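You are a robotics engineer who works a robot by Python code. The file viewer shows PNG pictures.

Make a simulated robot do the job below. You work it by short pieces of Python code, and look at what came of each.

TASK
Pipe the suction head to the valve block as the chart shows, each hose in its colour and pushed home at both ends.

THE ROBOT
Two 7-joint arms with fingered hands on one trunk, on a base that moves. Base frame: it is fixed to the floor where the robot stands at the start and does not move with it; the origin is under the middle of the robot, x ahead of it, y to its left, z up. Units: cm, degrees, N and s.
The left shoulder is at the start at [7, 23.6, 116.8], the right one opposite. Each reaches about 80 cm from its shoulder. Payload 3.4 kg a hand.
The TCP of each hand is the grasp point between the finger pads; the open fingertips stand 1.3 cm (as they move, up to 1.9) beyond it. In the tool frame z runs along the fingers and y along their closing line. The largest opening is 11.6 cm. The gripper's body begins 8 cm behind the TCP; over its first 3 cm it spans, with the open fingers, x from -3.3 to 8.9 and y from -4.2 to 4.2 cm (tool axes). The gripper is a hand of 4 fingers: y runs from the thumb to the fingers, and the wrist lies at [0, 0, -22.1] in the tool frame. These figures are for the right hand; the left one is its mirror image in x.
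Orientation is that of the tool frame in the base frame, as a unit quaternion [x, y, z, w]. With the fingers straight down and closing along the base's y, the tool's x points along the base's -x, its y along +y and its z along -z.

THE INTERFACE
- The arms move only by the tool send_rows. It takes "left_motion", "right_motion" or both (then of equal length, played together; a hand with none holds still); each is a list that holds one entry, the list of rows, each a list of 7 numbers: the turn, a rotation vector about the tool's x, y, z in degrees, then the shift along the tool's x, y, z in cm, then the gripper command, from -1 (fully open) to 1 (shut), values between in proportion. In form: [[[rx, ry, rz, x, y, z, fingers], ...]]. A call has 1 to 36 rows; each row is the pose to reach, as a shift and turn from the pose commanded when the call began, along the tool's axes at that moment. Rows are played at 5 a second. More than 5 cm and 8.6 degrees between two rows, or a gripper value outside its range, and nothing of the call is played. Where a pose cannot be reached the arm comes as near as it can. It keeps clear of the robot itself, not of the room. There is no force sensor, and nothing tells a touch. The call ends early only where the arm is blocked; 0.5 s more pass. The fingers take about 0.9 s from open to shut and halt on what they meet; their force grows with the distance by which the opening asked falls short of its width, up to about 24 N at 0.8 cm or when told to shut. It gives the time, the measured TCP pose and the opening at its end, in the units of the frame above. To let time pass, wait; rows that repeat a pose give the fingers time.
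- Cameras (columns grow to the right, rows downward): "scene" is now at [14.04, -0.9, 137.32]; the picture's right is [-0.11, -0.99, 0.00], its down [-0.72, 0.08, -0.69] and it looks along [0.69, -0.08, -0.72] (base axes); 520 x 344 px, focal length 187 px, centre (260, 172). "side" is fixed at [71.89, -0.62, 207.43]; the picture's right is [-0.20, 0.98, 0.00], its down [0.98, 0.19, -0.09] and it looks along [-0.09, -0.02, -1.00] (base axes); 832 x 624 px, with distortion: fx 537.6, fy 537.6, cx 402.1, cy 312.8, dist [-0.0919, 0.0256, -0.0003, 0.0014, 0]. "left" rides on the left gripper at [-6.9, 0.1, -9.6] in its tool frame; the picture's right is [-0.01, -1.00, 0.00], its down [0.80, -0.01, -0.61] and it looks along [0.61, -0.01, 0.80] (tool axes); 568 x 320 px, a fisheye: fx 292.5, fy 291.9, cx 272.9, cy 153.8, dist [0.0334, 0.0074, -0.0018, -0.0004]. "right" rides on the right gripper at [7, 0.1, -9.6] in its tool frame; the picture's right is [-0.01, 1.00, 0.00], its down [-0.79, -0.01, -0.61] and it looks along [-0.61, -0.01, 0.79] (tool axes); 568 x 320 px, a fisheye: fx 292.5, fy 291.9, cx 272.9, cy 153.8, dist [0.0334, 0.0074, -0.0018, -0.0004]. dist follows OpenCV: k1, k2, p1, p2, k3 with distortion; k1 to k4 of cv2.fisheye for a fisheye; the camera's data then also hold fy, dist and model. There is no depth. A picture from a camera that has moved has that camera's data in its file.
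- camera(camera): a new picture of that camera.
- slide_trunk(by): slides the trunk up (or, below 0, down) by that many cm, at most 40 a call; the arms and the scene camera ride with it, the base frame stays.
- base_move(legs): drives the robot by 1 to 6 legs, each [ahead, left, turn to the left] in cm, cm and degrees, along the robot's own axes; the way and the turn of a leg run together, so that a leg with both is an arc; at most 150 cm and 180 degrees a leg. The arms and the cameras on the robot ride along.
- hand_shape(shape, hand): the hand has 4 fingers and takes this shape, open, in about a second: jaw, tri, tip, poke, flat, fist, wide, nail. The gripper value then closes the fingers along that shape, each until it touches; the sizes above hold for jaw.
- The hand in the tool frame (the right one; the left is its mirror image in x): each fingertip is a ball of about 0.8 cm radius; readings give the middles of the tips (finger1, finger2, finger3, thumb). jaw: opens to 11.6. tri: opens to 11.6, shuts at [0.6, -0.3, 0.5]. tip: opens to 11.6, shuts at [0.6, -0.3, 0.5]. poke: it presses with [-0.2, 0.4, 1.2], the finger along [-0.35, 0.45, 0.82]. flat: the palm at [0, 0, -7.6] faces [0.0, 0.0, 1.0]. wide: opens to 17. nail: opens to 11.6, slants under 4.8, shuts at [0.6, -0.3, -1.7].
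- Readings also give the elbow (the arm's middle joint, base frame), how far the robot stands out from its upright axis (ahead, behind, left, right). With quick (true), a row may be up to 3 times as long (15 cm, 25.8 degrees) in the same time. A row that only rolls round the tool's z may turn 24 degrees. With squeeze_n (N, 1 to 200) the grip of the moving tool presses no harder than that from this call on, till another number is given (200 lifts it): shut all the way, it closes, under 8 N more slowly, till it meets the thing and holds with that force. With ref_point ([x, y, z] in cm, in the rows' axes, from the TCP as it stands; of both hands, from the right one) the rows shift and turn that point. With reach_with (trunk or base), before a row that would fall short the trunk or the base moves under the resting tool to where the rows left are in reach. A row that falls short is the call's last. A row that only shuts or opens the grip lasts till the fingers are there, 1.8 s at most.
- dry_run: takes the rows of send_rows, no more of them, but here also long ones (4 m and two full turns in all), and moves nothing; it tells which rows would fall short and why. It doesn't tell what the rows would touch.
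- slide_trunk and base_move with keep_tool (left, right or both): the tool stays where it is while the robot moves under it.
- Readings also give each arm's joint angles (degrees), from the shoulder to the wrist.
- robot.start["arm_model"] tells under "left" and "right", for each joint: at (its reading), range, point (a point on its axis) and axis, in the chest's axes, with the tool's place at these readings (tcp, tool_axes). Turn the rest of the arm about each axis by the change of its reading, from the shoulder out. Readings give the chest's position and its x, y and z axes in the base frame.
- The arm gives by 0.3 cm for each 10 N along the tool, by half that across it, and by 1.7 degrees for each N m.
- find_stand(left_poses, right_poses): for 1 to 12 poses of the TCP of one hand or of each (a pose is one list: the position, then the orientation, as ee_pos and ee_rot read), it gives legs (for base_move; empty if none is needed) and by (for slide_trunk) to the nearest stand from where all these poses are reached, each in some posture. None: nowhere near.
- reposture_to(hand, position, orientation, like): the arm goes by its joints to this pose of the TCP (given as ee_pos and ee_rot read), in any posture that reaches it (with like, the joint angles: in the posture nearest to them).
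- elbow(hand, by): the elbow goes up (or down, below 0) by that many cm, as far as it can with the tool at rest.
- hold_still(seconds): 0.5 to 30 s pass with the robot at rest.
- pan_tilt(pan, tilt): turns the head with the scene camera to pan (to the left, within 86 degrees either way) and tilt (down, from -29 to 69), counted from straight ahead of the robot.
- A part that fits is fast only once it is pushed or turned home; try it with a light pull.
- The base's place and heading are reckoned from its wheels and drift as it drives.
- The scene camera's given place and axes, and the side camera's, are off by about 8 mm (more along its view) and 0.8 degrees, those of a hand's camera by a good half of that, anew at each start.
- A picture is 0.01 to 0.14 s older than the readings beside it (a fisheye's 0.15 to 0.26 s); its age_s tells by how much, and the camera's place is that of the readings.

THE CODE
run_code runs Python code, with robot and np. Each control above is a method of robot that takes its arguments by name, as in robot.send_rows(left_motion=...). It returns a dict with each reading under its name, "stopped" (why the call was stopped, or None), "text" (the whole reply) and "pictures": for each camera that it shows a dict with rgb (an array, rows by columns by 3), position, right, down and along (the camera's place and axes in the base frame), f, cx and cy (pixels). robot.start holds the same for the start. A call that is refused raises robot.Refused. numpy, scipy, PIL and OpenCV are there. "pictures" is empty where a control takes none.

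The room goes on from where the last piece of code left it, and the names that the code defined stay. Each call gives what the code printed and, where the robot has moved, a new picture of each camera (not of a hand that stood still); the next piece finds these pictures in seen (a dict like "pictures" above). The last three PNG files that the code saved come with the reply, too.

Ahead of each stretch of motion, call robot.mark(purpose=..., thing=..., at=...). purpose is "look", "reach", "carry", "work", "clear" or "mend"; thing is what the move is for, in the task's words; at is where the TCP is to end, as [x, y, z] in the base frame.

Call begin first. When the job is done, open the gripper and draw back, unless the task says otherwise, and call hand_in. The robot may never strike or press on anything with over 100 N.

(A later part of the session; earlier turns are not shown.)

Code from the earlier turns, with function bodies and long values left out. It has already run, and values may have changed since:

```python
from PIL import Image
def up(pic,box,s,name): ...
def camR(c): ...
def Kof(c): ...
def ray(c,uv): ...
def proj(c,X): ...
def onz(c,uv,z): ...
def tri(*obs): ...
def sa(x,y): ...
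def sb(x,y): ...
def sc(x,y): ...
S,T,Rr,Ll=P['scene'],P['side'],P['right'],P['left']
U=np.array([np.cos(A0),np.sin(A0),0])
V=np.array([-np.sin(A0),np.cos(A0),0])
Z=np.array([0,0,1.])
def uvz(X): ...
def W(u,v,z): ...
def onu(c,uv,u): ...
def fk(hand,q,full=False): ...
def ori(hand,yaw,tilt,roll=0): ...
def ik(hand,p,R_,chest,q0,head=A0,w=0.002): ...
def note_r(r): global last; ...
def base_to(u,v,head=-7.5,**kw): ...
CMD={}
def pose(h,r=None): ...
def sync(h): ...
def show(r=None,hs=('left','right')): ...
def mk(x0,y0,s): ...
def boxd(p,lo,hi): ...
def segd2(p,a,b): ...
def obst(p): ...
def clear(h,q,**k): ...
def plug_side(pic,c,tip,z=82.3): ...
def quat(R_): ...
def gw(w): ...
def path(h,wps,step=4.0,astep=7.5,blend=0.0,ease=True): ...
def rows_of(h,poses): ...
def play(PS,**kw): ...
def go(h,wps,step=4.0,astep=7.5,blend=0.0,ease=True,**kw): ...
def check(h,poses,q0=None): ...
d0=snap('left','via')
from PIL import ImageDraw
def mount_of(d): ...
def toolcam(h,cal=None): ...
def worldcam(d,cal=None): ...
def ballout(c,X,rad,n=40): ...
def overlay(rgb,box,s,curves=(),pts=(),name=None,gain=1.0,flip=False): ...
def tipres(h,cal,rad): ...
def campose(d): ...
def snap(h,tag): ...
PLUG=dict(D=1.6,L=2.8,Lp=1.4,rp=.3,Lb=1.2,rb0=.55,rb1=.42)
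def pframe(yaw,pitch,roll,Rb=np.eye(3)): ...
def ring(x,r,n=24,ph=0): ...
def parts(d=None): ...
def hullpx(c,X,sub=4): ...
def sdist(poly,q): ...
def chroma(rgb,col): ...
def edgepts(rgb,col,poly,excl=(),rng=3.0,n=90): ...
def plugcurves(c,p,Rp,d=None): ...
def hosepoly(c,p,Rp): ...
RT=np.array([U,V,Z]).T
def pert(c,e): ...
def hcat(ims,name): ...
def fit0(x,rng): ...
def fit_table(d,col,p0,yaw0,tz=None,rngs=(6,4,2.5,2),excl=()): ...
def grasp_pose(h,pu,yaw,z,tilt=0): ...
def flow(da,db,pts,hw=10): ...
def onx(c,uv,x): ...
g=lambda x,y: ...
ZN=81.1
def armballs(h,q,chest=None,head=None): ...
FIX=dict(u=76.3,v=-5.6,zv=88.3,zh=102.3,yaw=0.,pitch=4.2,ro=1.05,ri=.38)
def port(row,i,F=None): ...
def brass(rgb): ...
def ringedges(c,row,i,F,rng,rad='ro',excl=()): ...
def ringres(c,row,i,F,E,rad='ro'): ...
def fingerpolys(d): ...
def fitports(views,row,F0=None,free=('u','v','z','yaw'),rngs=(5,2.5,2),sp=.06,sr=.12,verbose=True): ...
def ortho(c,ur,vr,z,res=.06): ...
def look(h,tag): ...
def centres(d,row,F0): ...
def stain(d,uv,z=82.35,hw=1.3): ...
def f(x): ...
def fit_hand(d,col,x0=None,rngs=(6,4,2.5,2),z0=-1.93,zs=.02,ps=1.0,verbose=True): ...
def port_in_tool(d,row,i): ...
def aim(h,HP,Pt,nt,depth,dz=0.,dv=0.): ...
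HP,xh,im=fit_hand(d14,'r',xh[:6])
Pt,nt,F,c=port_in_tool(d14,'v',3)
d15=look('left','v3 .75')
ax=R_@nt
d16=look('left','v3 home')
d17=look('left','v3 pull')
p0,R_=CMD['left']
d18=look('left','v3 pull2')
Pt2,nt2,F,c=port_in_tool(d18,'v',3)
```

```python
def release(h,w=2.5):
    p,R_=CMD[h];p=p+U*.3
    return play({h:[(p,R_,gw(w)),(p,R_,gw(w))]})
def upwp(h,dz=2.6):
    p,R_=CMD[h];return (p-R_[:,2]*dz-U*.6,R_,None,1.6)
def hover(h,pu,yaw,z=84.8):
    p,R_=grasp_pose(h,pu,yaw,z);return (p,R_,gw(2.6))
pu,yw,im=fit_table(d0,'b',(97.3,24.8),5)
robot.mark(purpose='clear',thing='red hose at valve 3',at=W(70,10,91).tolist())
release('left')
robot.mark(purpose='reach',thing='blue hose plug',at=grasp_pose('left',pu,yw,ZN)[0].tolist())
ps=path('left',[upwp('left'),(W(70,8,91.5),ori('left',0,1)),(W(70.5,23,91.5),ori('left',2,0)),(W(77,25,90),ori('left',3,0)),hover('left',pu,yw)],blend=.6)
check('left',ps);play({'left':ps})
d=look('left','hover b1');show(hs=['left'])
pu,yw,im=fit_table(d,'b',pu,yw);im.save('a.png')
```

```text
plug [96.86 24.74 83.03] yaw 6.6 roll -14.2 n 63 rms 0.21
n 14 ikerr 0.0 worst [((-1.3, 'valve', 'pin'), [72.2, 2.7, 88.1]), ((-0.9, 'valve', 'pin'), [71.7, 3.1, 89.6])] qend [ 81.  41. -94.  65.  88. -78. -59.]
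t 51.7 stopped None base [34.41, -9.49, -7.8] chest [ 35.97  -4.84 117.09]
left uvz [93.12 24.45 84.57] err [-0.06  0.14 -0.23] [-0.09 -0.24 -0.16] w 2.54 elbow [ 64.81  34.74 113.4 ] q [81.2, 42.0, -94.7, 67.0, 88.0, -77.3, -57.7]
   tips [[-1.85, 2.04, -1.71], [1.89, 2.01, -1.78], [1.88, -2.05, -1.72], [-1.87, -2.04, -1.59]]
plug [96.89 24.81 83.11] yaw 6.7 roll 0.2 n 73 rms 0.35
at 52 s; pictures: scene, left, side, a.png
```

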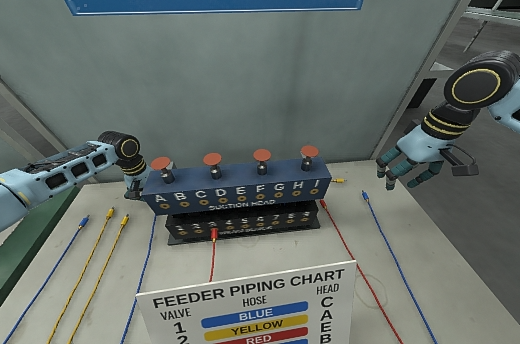

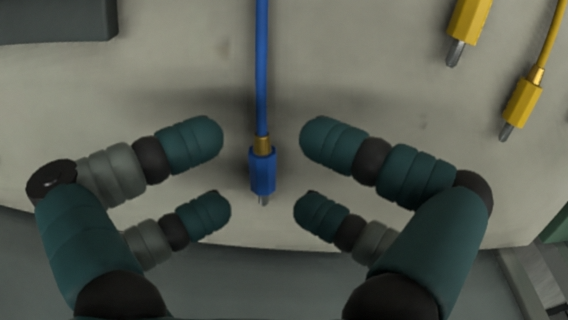

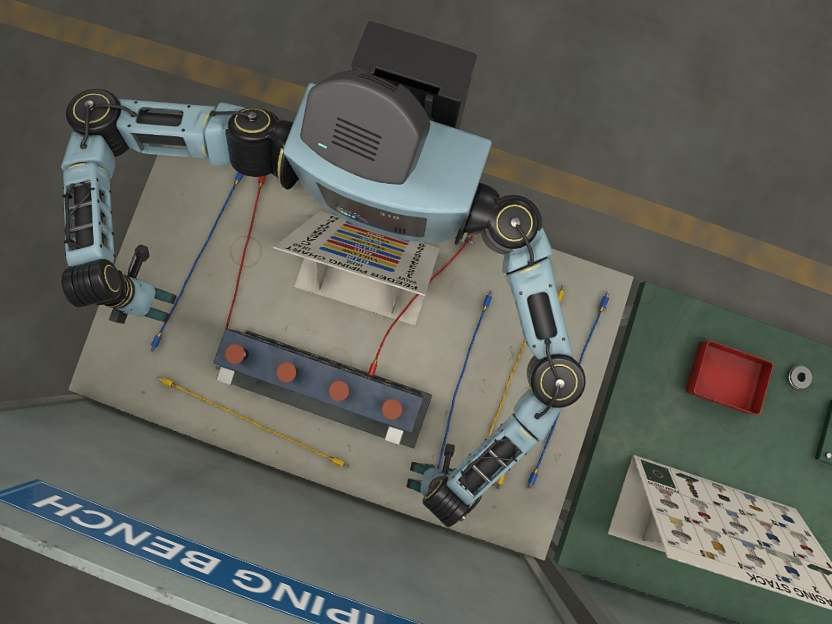

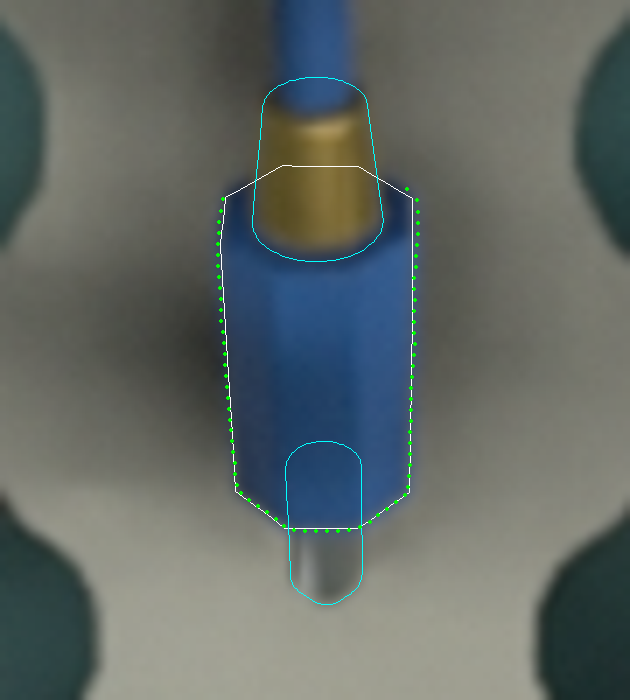

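```python
sd_=seen['side']
def sidemap(pic,ur=(28,108),vr=(-68,58),z=82.8,res=.085,name='a.png'):
    o=ortho(pic,ur,vr,z,res);im=Image.fromarray(o);D=ImageDraw.Draw(im)
    for u in range(int(np.ceil(ur[0]/5))*5,int(ur[1]),5):
        y=(ur[1]-u)/res;D.text((0,y-5),str(u),fill='white');D.line([(18,y),(26,y)],fill='white')
        for v in range(int(np.ceil(vr[0]/5))*5,int(vr[1]),5): x=(vr[1]-v)/res;D.point([(x,y),(x+1,y),(x,y+1),(x+1,y+1)],fill='black')
    for v in range(int(np.ceil(vr[0]/5))*5,int(vr[1]),5): D.text(((vr[1]-v)/res-6,0),str(v),fill='white')
    im.save(name)
# correct the side camera with points measured by the hand cameras
SP=[(W(96.89-1.22*np.cos(.116),24.81-1.22*np.sin(.116),83.03),sb(900,902)),(W(97.65-1.22,17.27+.15,83.03),sb(825,886)),(W(76.06,14.5,107),sb(869,687)),(W(75.8,-25.5,107),sb(401,527))]
for X,uv in SP: print(proj(T,X)-uv)
sidemap(sd_,(28,80),(-10,56),res=.05)
```

```text
[-0.85 -1.42]
[-0.77 -1.88]
[ 1.42 -1.29]
[-3.54 -5.37]
at 52 s; pictures: a.png
```

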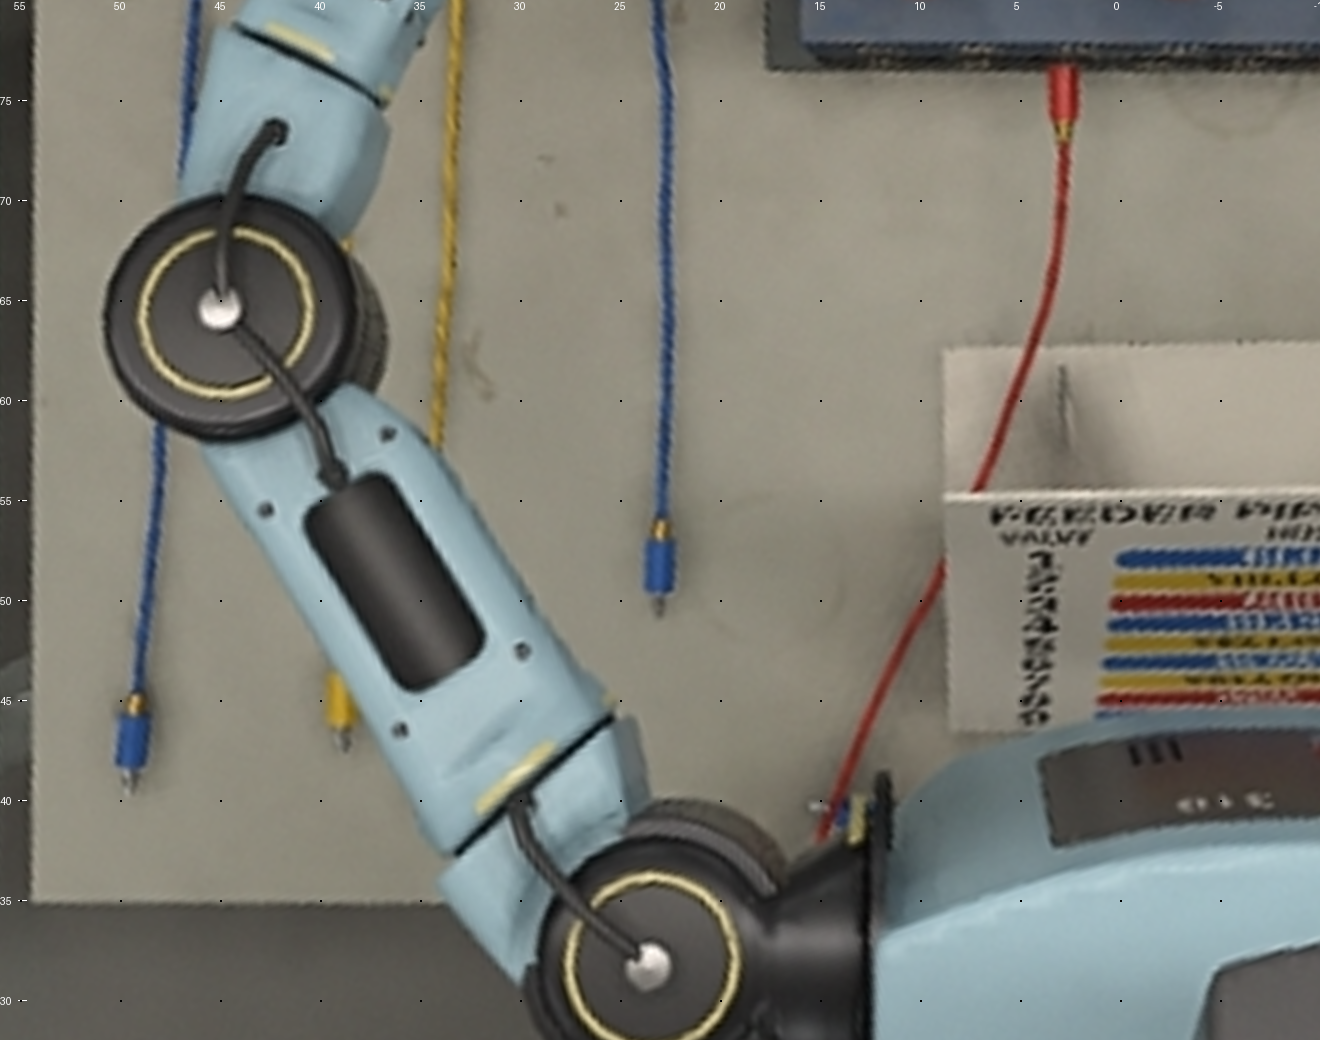

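```python
def grab(h,pu,yw,z=None,tilt=0):
    p,R_=grasp_pose(h,pu,yw,ZN if z is None else z,tilt)
    ps=path(h,[(p+Z*1.3,R_,gw(2.4),1.8),(p,R_,gw(2.4),.65)],ease=False)
    play({h:ps+[ps[-1]]})
    r=play({h:[(p,R_,1.0),(p,R_,1.0)]},squeeze_n=5)
    print('shut: err',uvz(pose(h)[0]-p),'tips',r[h+'_fingertips'])
    return p,R_
def prepose(h,row,i,gap=1.5,tilt=1.0,roll=0):
    R_=ori(h,FIX['yaw'],tilt,roll);s_=1 if h=='left' else -1
    return port(row,i)-U*gap-R_@np.array([5.14*s_,0,-1.95])+U*.15,R_
def measure(h,col,row,i,tag,**k):
    global HP,xh,Pt,nt,dm
    dm=look(h,tag);show(hs=[h])
    HP,xh,im=fit_hand(dm,col,**k)
    Pt,nt,F,c=port_in_tool(dm,row,i);tip=HP[0]+HP[1][:,0]*PLUG['Lp']
    print('port in tool',Pt,nt,'port-tip (uvz)',uvz(CMD[h][1]@(Pt-tip)))
    hcat([im,overlay(dm['pic']['rgb'],(130,150,430,320),3.3,[(proj(c,port(row,j,F)+ring(0,F['ro'],40)@RT.T),'white') for j in range(max(1,i-4),min(9,i+4)+1)],gain=1.5)],'a.png')
p,R_=grab('left',pu,yw)
pp,Rp_=prepose('left','v',4,roll=5)
robot.mark(purpose='carry',thing='blue hose, end for valve 4',at=pp.tolist())
ps=path('left',[(p+Z*2.4,R_,1.,.9),(W(88,25.5,88),ori('left',3,0),1.,2.5),(W(73,25,91),ori('left',0,1),1.,3),(W(69.3,20,91),ori('left',0,1),1.,3),(W(69.2,1,90.5),Rp_,1.,3),(pp+Z*1.5,Rp_,1.,2),(pp,Rp_,1.,1.5)],blend=.8)
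check('left',ps);play({'left':ps})
measure('left','b','v',4,'pre v4')
```

```text
shut: err [-0.02  0.1   0.12] tips [[-1.88, 1.02, -1.83], [1.95, 1.4, -1.79], [1.88, -1.43, -1.74], [-1.87, -0.81, -1.71]]
n 23 ikerr 0.0 worst [((1.2, 'valve', 'pin'), [69.6, -1.1, 87.3]), ((1.2, 'valve', 'pin'), [69.6, -1.1, 88.0])] qend [ 81.  24. -97. 117.  78. -89.   4.]
t 59.8 stopped None base [34.41, -9.49, -7.8] chest [ 35.86  -5.04 116.56]
left uvz [69.45 -1.09 87.27] err [-0.18  0.03 -0.05] [ 0.02 -0.26 -0.02] w 0.28 elbow [ 68.57  27.67 113.12] q [83.5, 24.7, -97.9, 118.6, 78.8, -88.7, 4.7]
   tips [[-1.85, 0.85, -1.69], [1.97, 1.27, -1.81], [1.94, -1.33, -1.79], [-1.93, -0.65, -1.7]]
in hand [ 3.8  -0.06 -1.97  1.78  1.05  0.08  0.39] n 64 rms 0.40 tip [ 5.25 -0.1  -1.99]
{'u': (np.float64(76.048), np.float64(0.044)), 'v': (np.float64(-5.704), np.float64(0.036)), 'zv': (np.float64(89.408), np.float64(0.063)), 'ro': (np.float64(0.98), np.float64(0.004))} [(0, 3, 10), (0, 4, 31), (0, 5, 20), (0, 8, 26)] rms 0.09
[[-0.    0.   -0.   -0.04 -0.03 -0.01]]
port in tool [ 6.61  0.16 -1.96] [1.   0.   0.02] port-tip (uvz) [ 1.36 -0.26 -0.03]
at 60 s; pictures: scene, left, side, a.png
```

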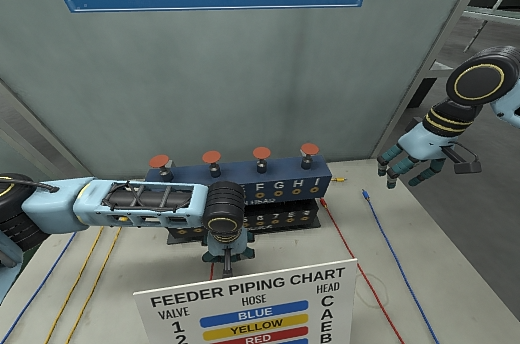

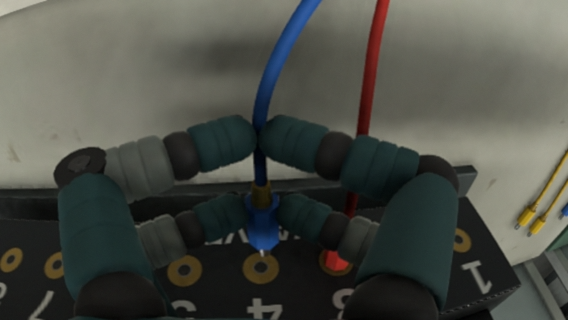

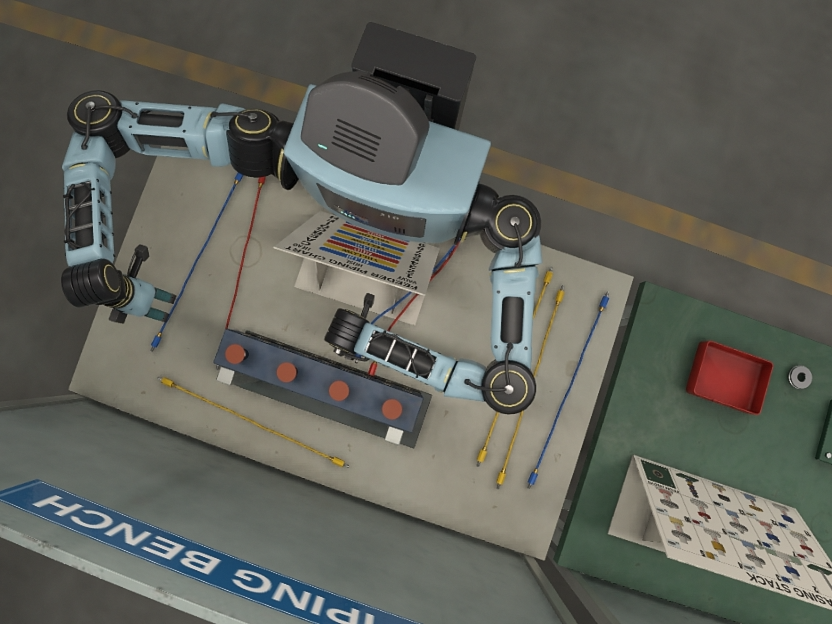

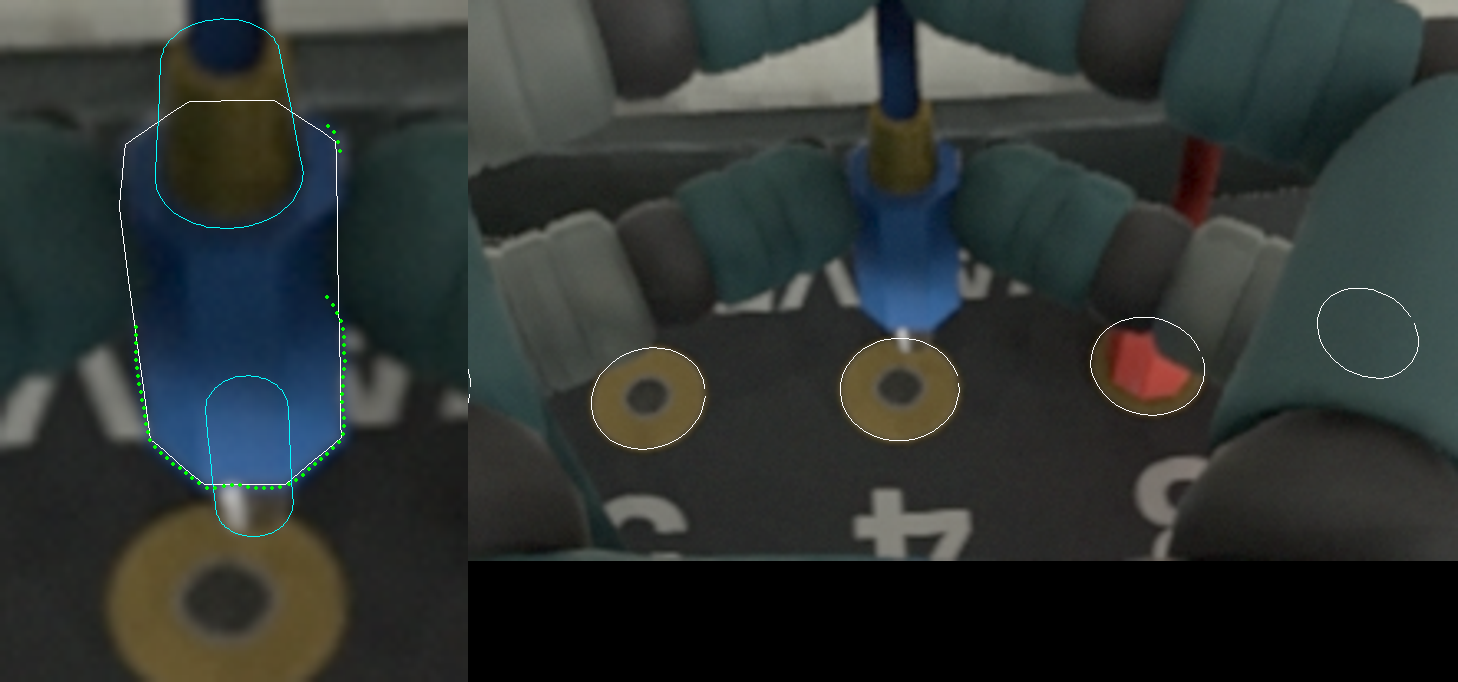

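```python
def status(h,col,row,i,tag,ref=None):
    d=look(h,tag);H,x,im=fit_hand(d,col,xh[:6],verbose=False)
    try:
        F,cs,E=fitports([d],row,free=('u','v','z'),rngs=(5,3,2),sp=.001,sr=.2,verbose=False)
        c=cs[0];tc=toolcam(h);Pq=tc['position']+camR(tc)@((port(row,i,F)-c['position'])@camR(c));ne=[(k,len(e)) for j,k,e in E]
    except Exception as e: Pq=np.zeros(3);ne=str(e)
    print(tag,'front',H[0],'yaw/pitch',x[3:5],'port',Pq,'gap %.2f'%(abs(Pq[0])-abs(H[0][0])),ne,'err',uvz(pose(h)[0]-CMD[h][0]))
    return d
def crop(d,s=5.5):
    u=proj(toolcam(d['h']),HP[0]).astype(int);return overlay(d['pic']['rgb'],(u[0]-42,u[1]-68,u[0]+42,u[1]+45),s,gain=1.7)
def enter(h,col,row,i,name,dz=0,dv=0):
    global AIM,de
    tip=HP[0]+HP[1][:,0]*PLUG['Lp'];gap=(Pt-tip)@nt
    AIM=(aim(h,HP,Pt,nt,0,dz,dv)[0],CMD[h][1]@nt,CMD[h][1])
    robot.mark(purpose='work',thing=name,at=(AIM[0]+AIM[1]*1.45).tolist())
    ds=[x for x in np.arange(.7,-gap+.3,-.35)][::-1]
    play({h:[(AIM[0]+AIM[1]*s_,AIM[2],1.) for s_ in ds]})
    de=status(h,col,row,i,'enter')
    hcat([crop(dm),crop(de)],'a.png')
def home(h,col,row,i,deep=1.95,pull=.95):
    global dh
    play({h:[(AIM[0]+AIM[1]*s_,AIM[2],1.) for s_ in (.7,1.05,1.4,1.7,deep,deep)]},squeeze_n=14)
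    d=snap(h,'pressed');print('pressed err',uvz(pose(h)[0]-CMD[h][0]))
    play({h:[(AIM[0]+AIM[1]*s_,AIM[2],1.) for s_ in (1.4,pull)]},squeeze_n=5)
    dh=status(h,col,row,i,'pulled')
    hcat([crop(de),crop(d),crop(dh)],'a.png')
enter('left','b','v',4,'blue hose into valve port 4',dv=.03)
```

```text
enter front [ 3.83 -0.09 -1.94] yaw/pitch [1.46 0.36] port [ 4.64 -0.15 -1.99] gap 0.81 [(1, 14), (7, 12), (8, 11)] err [-0.29  0.19 -0.09]
at 62 s; pictures: scene, left, side, a.png
```

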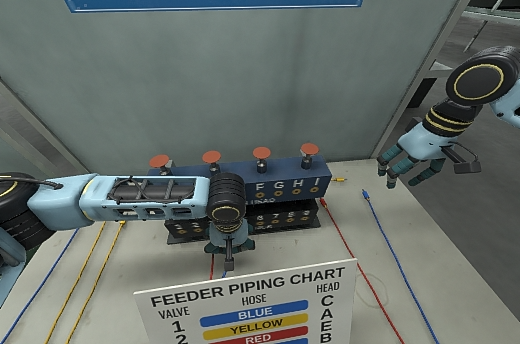

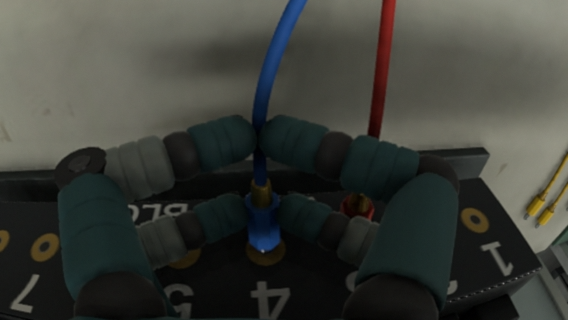

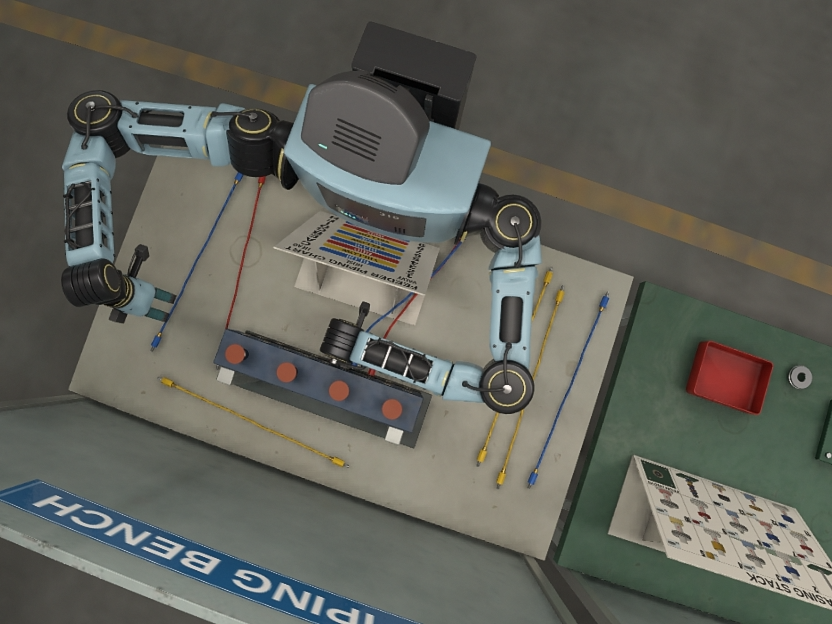

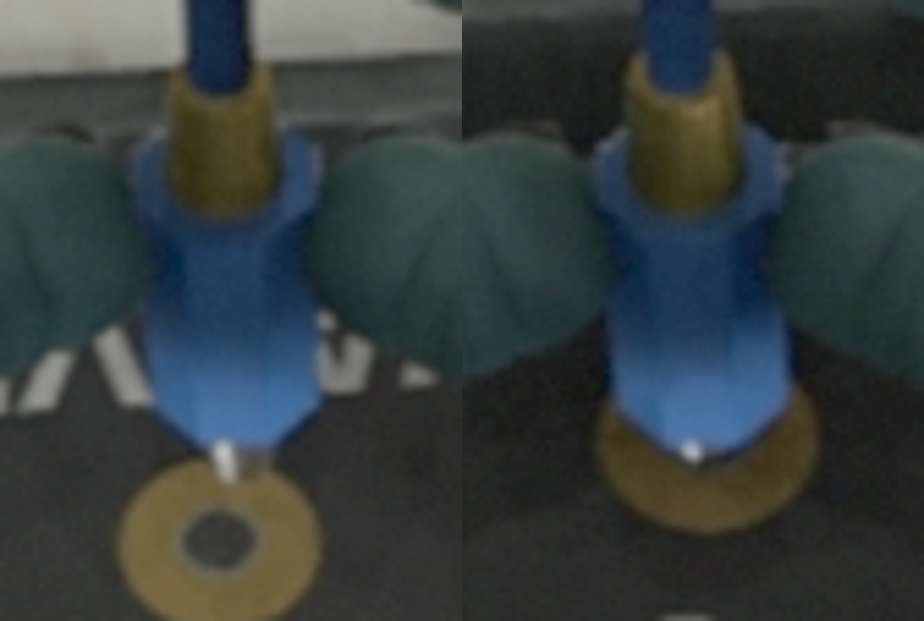

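```python
home('left','b','v',4)
```

```text
pressed err [-0.56  0.15 -0.07]
pulled front [ 3.89 -0.09 -1.95] yaw/pitch [1.46 0.46] port [ 3.97 -0.13 -1.95] gap 0.08 [(1, 17), (7, 16)] err [ 0.11  0.08 -0.02]
at 65 s; pictures: scene, left, side, a.png
```

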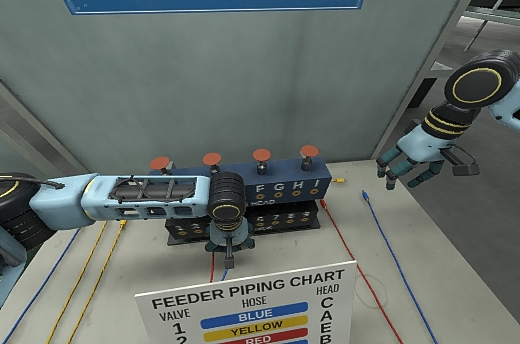

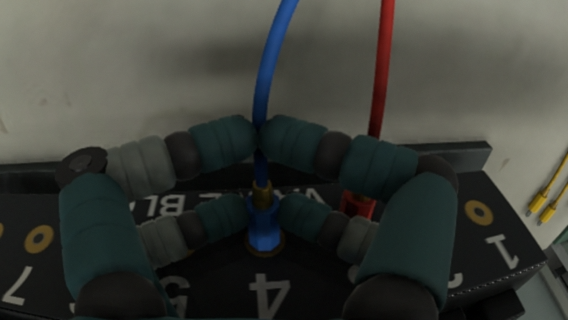

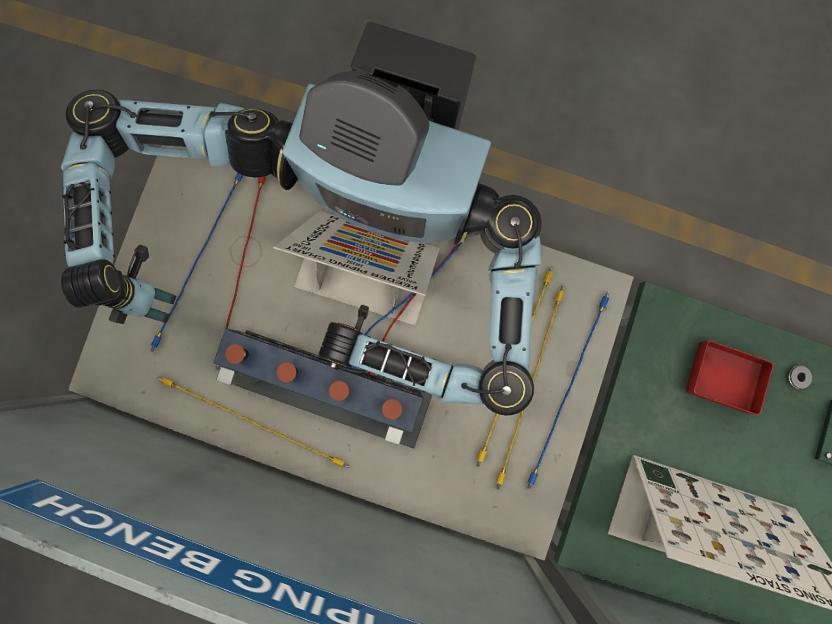

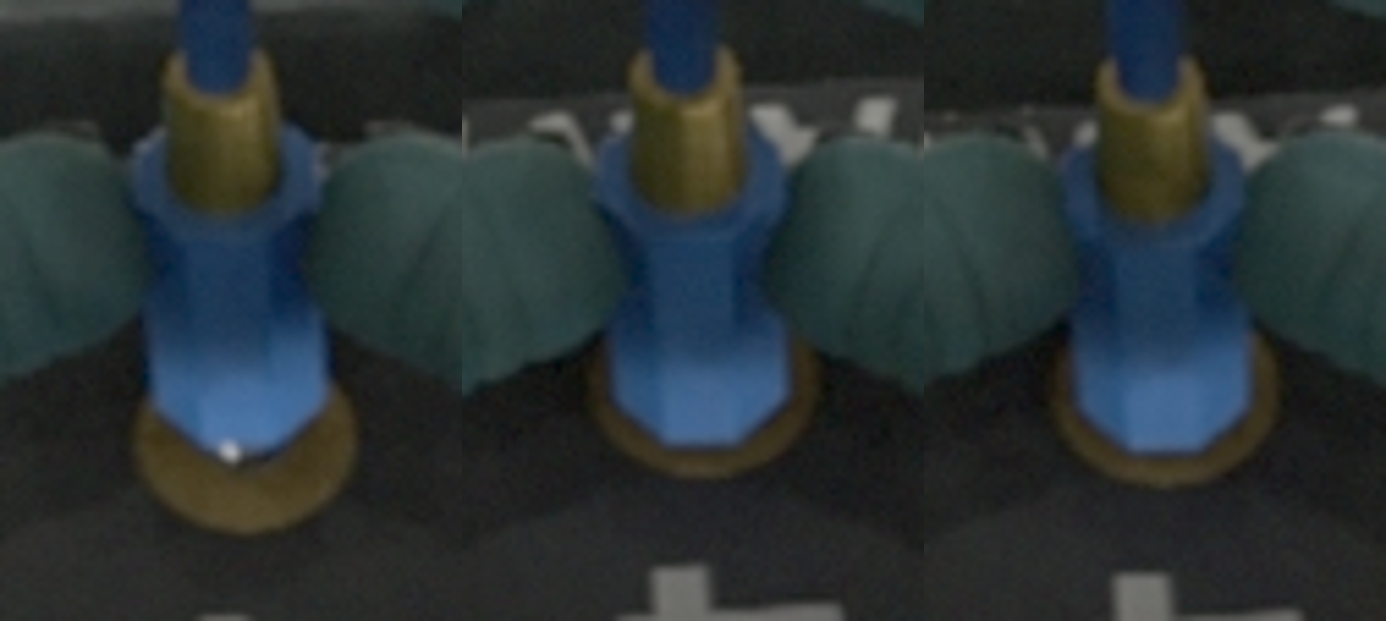

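```python
pu,yw,im=fit_table(d0,'y',(87.6,32.6),0)
robot.mark(purpose='clear',thing='blue hose at valve 4',at=W(70,8,91).tolist())
release('left')
robot.mark(purpose='reach',thing='yellow hose plug',at=grasp_pose('left',pu,yw,ZN)[0].tolist())
ps=path('left',[upwp('left'),(W(70,6,91.5),ori('left',0,1)),(W(70.5,23,91.5),ori('left',0,0)),(W(76,30,89),ori('left',0,0)),hover('left',pu,yw)],blend=.6)
check('left',ps[3:]);play({'left':ps})
d=look('left','hover y1');show(hs=['left'])
pu,yw,im=fit_table(d,'y',pu,yw);im.save('a.png')
```

```text
plug [86.96 32.58 83.03] yaw -3.4 roll 2.2 n 67 rms 0.19
n 11 ikerr 0.0 worst [((0.5, 'valve', 'pin'), [70.3, 4.8, 91.2]), ((0.6, 'valve', 'pin'), [70.2, 12.4, 91.5])] qend [ 82.  68. -97.  92.  86. -75. -68.]
t 70.8 stopped None base [34.41, -9.49, -7.8] chest [ 35.86  -4.88 116.88]
left uvz [83.2  32.85 84.73] err [-0.07  0.06 -0.07] [ 0.    0.   -0.23] w 2.52 elbow [ 55.28  42.94 114.75] q [82.5, 68.4, -97.8, 93.4, 86.2, -75.4, -67.7]
   tips [[-1.86, 2.07, -1.68], [1.9, 2.16, -1.72], [1.88, -2.06, -1.78], [-1.89, -2.16, -1.7]]
plug [86.93 32.62 83.03] yaw -2.7 roll 4.6 n 73 rms 0.26
at 71 s; pictures: scene, left, side, a.png
```

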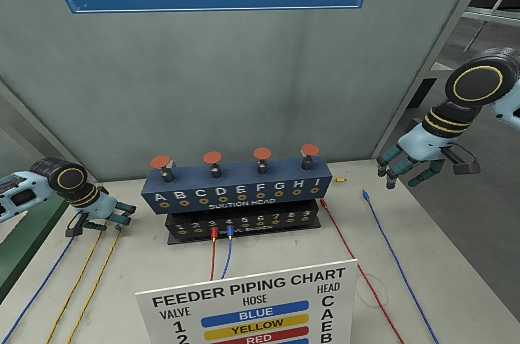

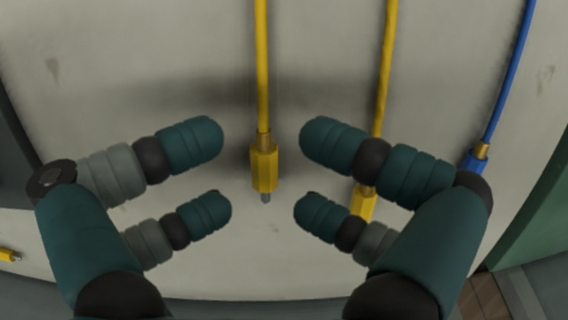

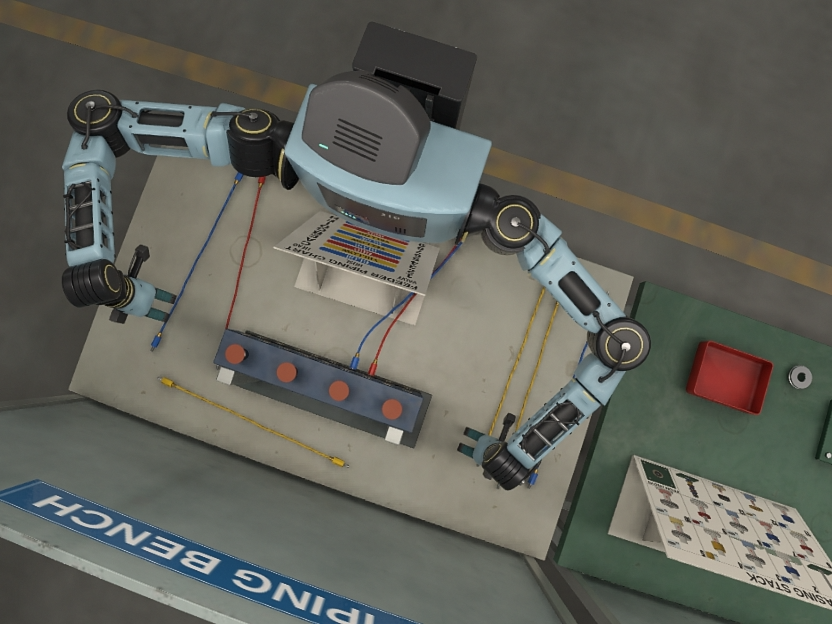

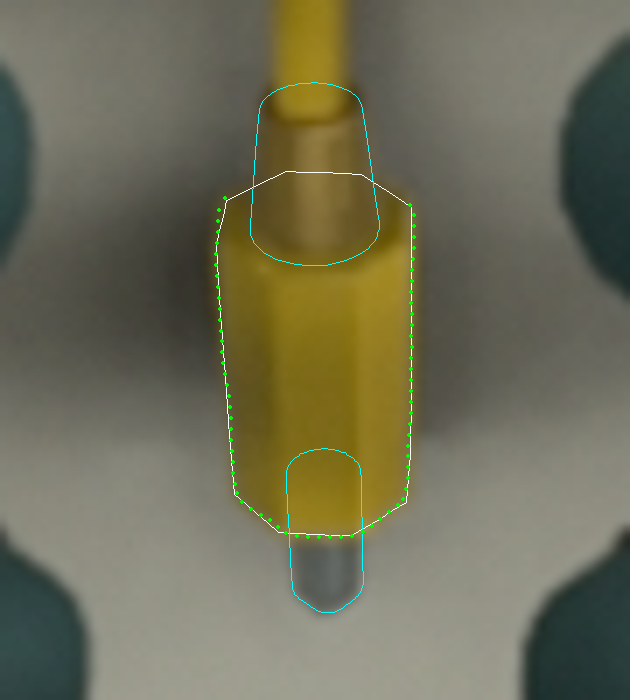

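```python
FIX['v']=-5.6
p,R_=grab('left',pu,yw)
pp,Rp_=prepose('left','v',5,roll=5)
robot.mark(purpose='carry',thing='yellow hose, end for valve 5',at=pp.tolist())
R1_=ori('left',0,1)
ps=path('left',[(p+Z*2.4,R_,1.,.9),(W(81.5,31.5,93),ori('left',-3,0),1.,2.5),(W(76,27.5,101),ori('left',-6,0),1.,3),(W(70,22.5,102),ori('left',-6,1),1.,3),(W(69.3,13,96),ori('left',-3,1),1.,3),(W(69.3,2,91.3),Rp_,1.,3),(pp+Z*2.6+V*1,Rp_,1.,2.5),(pp,Rp_,1.,1.5)],blend=.8)
check('left',ps);play({'left':ps})
measure('left','y','v',5,'pre v5')
```

```text
shut: err [-0.14  0.08  0.04] tips [[-1.82, 1.04, -1.72], [1.88, 1.44, -1.67], [1.96, -1.44, -1.66], [-1.94, -0.61, -1.75]]
n 26 ikerr 0.0 worst [((1.2, 'valve', 'pin'), [69.6, -5.4, 87.3]), ((1.2, 'valve', 'pin'), [69.6, -5.1, 88.0])] qend [ 85.  15. -99. 110.  81. -87.   6.]
t 80.2 stopped None base [34.41, -9.49, -7.8] chest [ 35.83  -5.1  116.55]
left uvz [69.42 -5.36 87.29] err [-0.18  0.03 -0.03] [ 0.01 -0.03 -0.12] w 0.23 elbow [ 69.72  23.26 114.21] q [85.3, 15.3, -99.0, 111.4, 81.5, -87.2, 6.7]
   tips [[-1.82, 1.04, -1.72], [1.93, 1.27, -1.63], [1.93, -1.28, -1.81], [-1.94, -0.61, -1.75]]
in hand [ 3.74 -0.12 -1.95  1.02  0.66  1.54  0.1 ] n 64 rms 0.49 tip [ 5.19 -0.15 -1.97]
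{'u': (np.float64(76.038), np.float64(0.037)), 'v': (np.float64(-5.595), np.float64(0.015)), 'zv': (np.float64(89.388), np.float64(0.063)), 'ro': (np.float64(0.978), np.float64(0.004))} [(0, 1, 36), (0, 5, 32), (0, 6, 24), (0, 9, 27)] rms 0.12
[[-0.    0.   -0.   -0.09 -0.12  0.04]]
port in tool [ 6.58  0.04 -1.91] [ 1.   -0.    0.02] port-tip (uvz) [ 1.39 -0.19 -0.06]
at 80 s; pictures: scene, left, side, a.png
```

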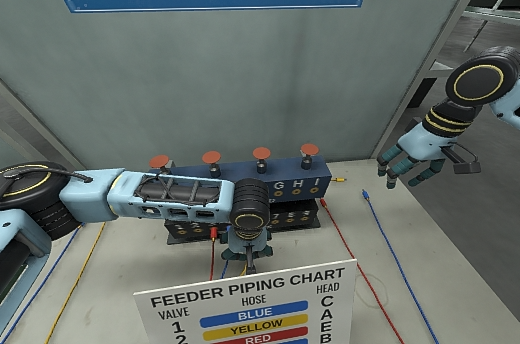

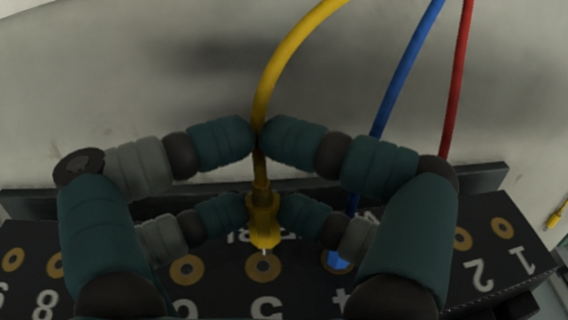

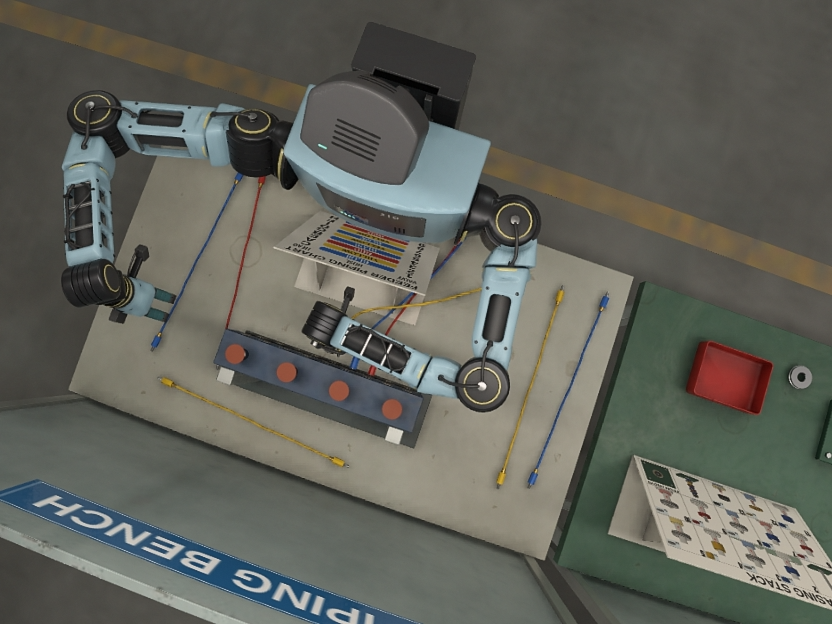

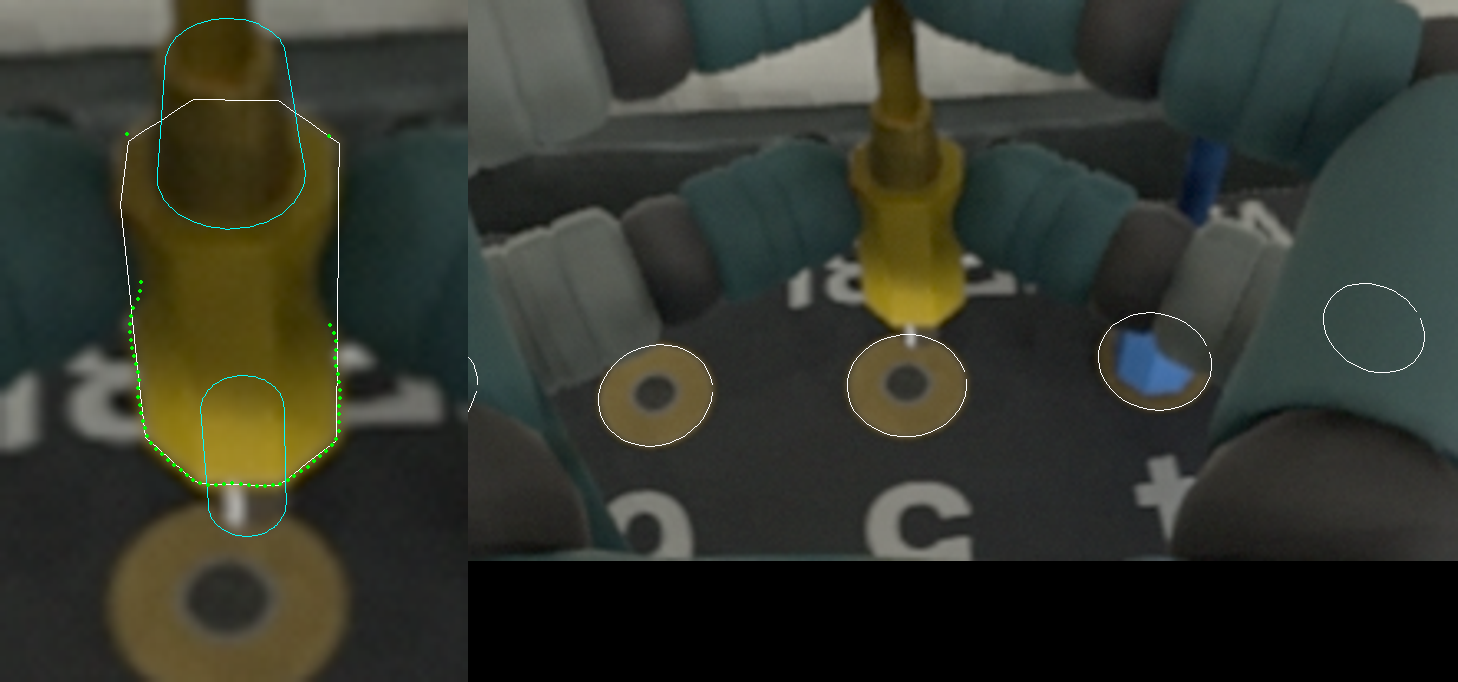

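```python
def status(h,col,row,i,tag):
    global ST_
    d=look(h,tag);H,x,im=fit_hand(d,col,xh[:6],verbose=False)
    try:
        F,cs,E=fitports([d],row,free=('u','v','z'),rngs=(5,3,2),sp=.001,sr=.2,verbose=False)
        c=cs[0];tc=toolcam(h);Pq=tc['position']+camR(tc)@((port(row,i,F)-c['position'])@camR(c));ne=[(k,len(e)) for j,k,e in E]
    except Exception as e: Pq=np.zeros(3);ne=str(e)
    ST_=dict(shift=np.linalg.norm(H[0]-HP[0]),gap=abs(Pq[0])-abs(H[0][0]),err=uvz(pose(h)[0]-CMD[h][0]))
    print(tag,'front',H[0],'yaw/pitch',x[3:5],'port',Pq,'gap %.2f shift %.2f'%(ST_['gap'],ST_['shift']),ne,'err',ST_['err'])
    return d
def plug_in(h,col,row,i,name,**k):
    enter(h,col,row,i,name,**k)
    if ST_['shift']<.16 and .5<ST_['gap']<1.1 and ST_['err'][0]>-.5: home(h,col,row,i)
    else: print('NOT continued')
plug_in('left','y','v',5,'yellow hose into valve port 5')
```

```text
enter front [ 3.82 -0.08 -1.94] yaw/pitch [-0.88  0.27] port [ 4.55 -0.16 -2.02] gap 0.74 shift 0.09 [(1, 36), (2, 15), (5, 8), (8, 10), (9, 10)] err [-0.15  0.15 -0.03]
pressed err [-0.62  0.1  -0.16]
pulled front [ 3.94 -0.03 -1.94] yaw/pitch [-1.72  0.2 ] port [ 3.95 -0.05 -2.02] gap 0.00 shift 0.22 [(1, 36), (2, 17), (8, 17)] err [ 0.3   0.28 -0.01]
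at 86 s; pictures: scene, left, side, a.png
```

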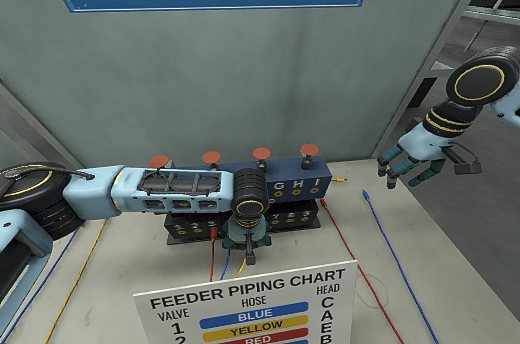

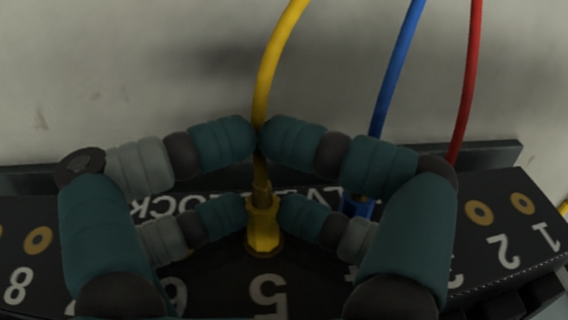

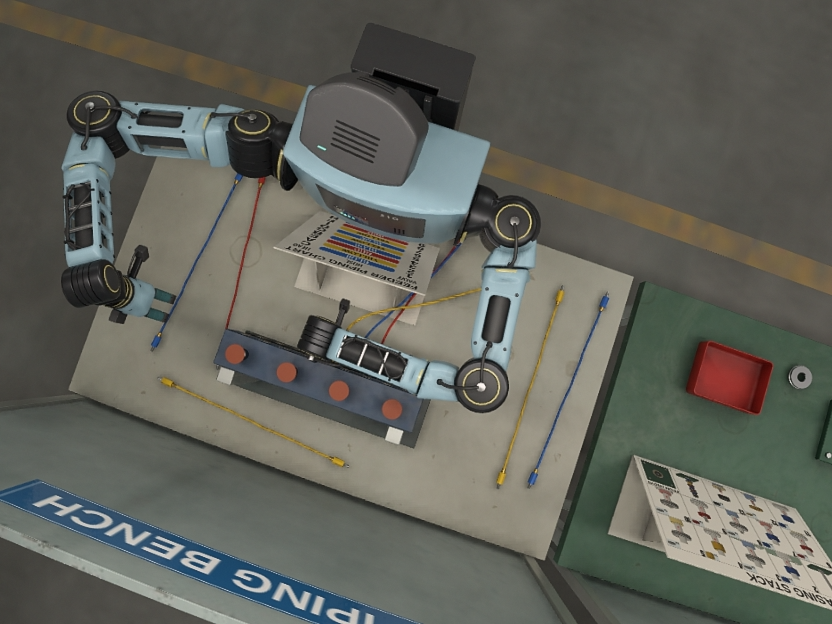

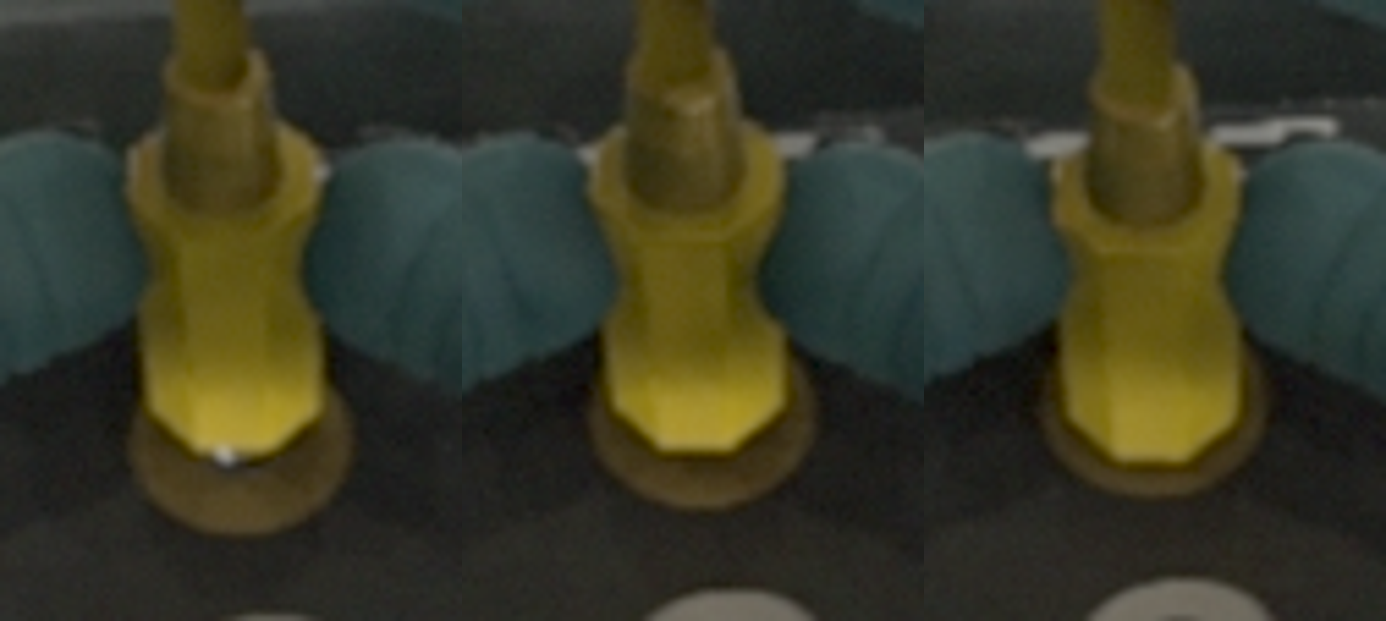

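```python
pu,yw,im=fit_table(d0,'y',(90.8,38.5),0)
robot.mark(purpose='clear',thing='yellow hose at valve 5',at=W(70,4,91).tolist())
release('left')
robot.mark(purpose='reach',thing='yellow hose plug',at=grasp_pose('left',pu,yw,ZN)[0].tolist())
ps=path('left',[upwp('left'),(W(70,2,91.5),ori('left',0,1)),(W(70.5,23,91.5),ori('left',0,0)),(W(78,34,89),ori('left',0,0)),hover('left',pu,yw)],blend=.6)
check('left',ps[3:]);play({'left':ps})
d=look('left','hover y2');show(hs=['left'])
pu,yw,im=fit_table(d,'y',pu,yw);im.save('a.png')
```

```text
plug [90.41 38.46 83.03] yaw -0.6 roll 10.2 n 66 rms 0.18
n 14 ikerr 0.0 worst [((0.5, 'valve', 'pin'), [70.4, 0.4, 91.1]), ((0.6, 'valve', 'pin'), [70.2, 11.6, 91.5])] qend [ 83.  64. -98.  75.  91. -76. -79.]
t 91.3 stopped None base [34.41, -9.49, -7.8] chest [ 35.85  -4.86 116.88]
left uvz [86.61 38.72 84.66] err [-0.11  0.21 -0.14] [-0.1  -0.24 -0.2 ] w 2.63 elbow [ 57.34  42.21 114.77] q [83.0, 64.3, -98.1, 76.0, 90.6, -75.0, -78.8]
   tips [[-1.85, 2.14, -1.76], [1.9, 2.16, -1.78], [1.9, -2.15, -1.78], [-1.89, -2.13, -1.82]]
plug [90.48 38.5  83.04] yaw -0.0 roll 5.2 n 72 rms 0.31
at 91 s; pictures: scene, left, side, a.png
```

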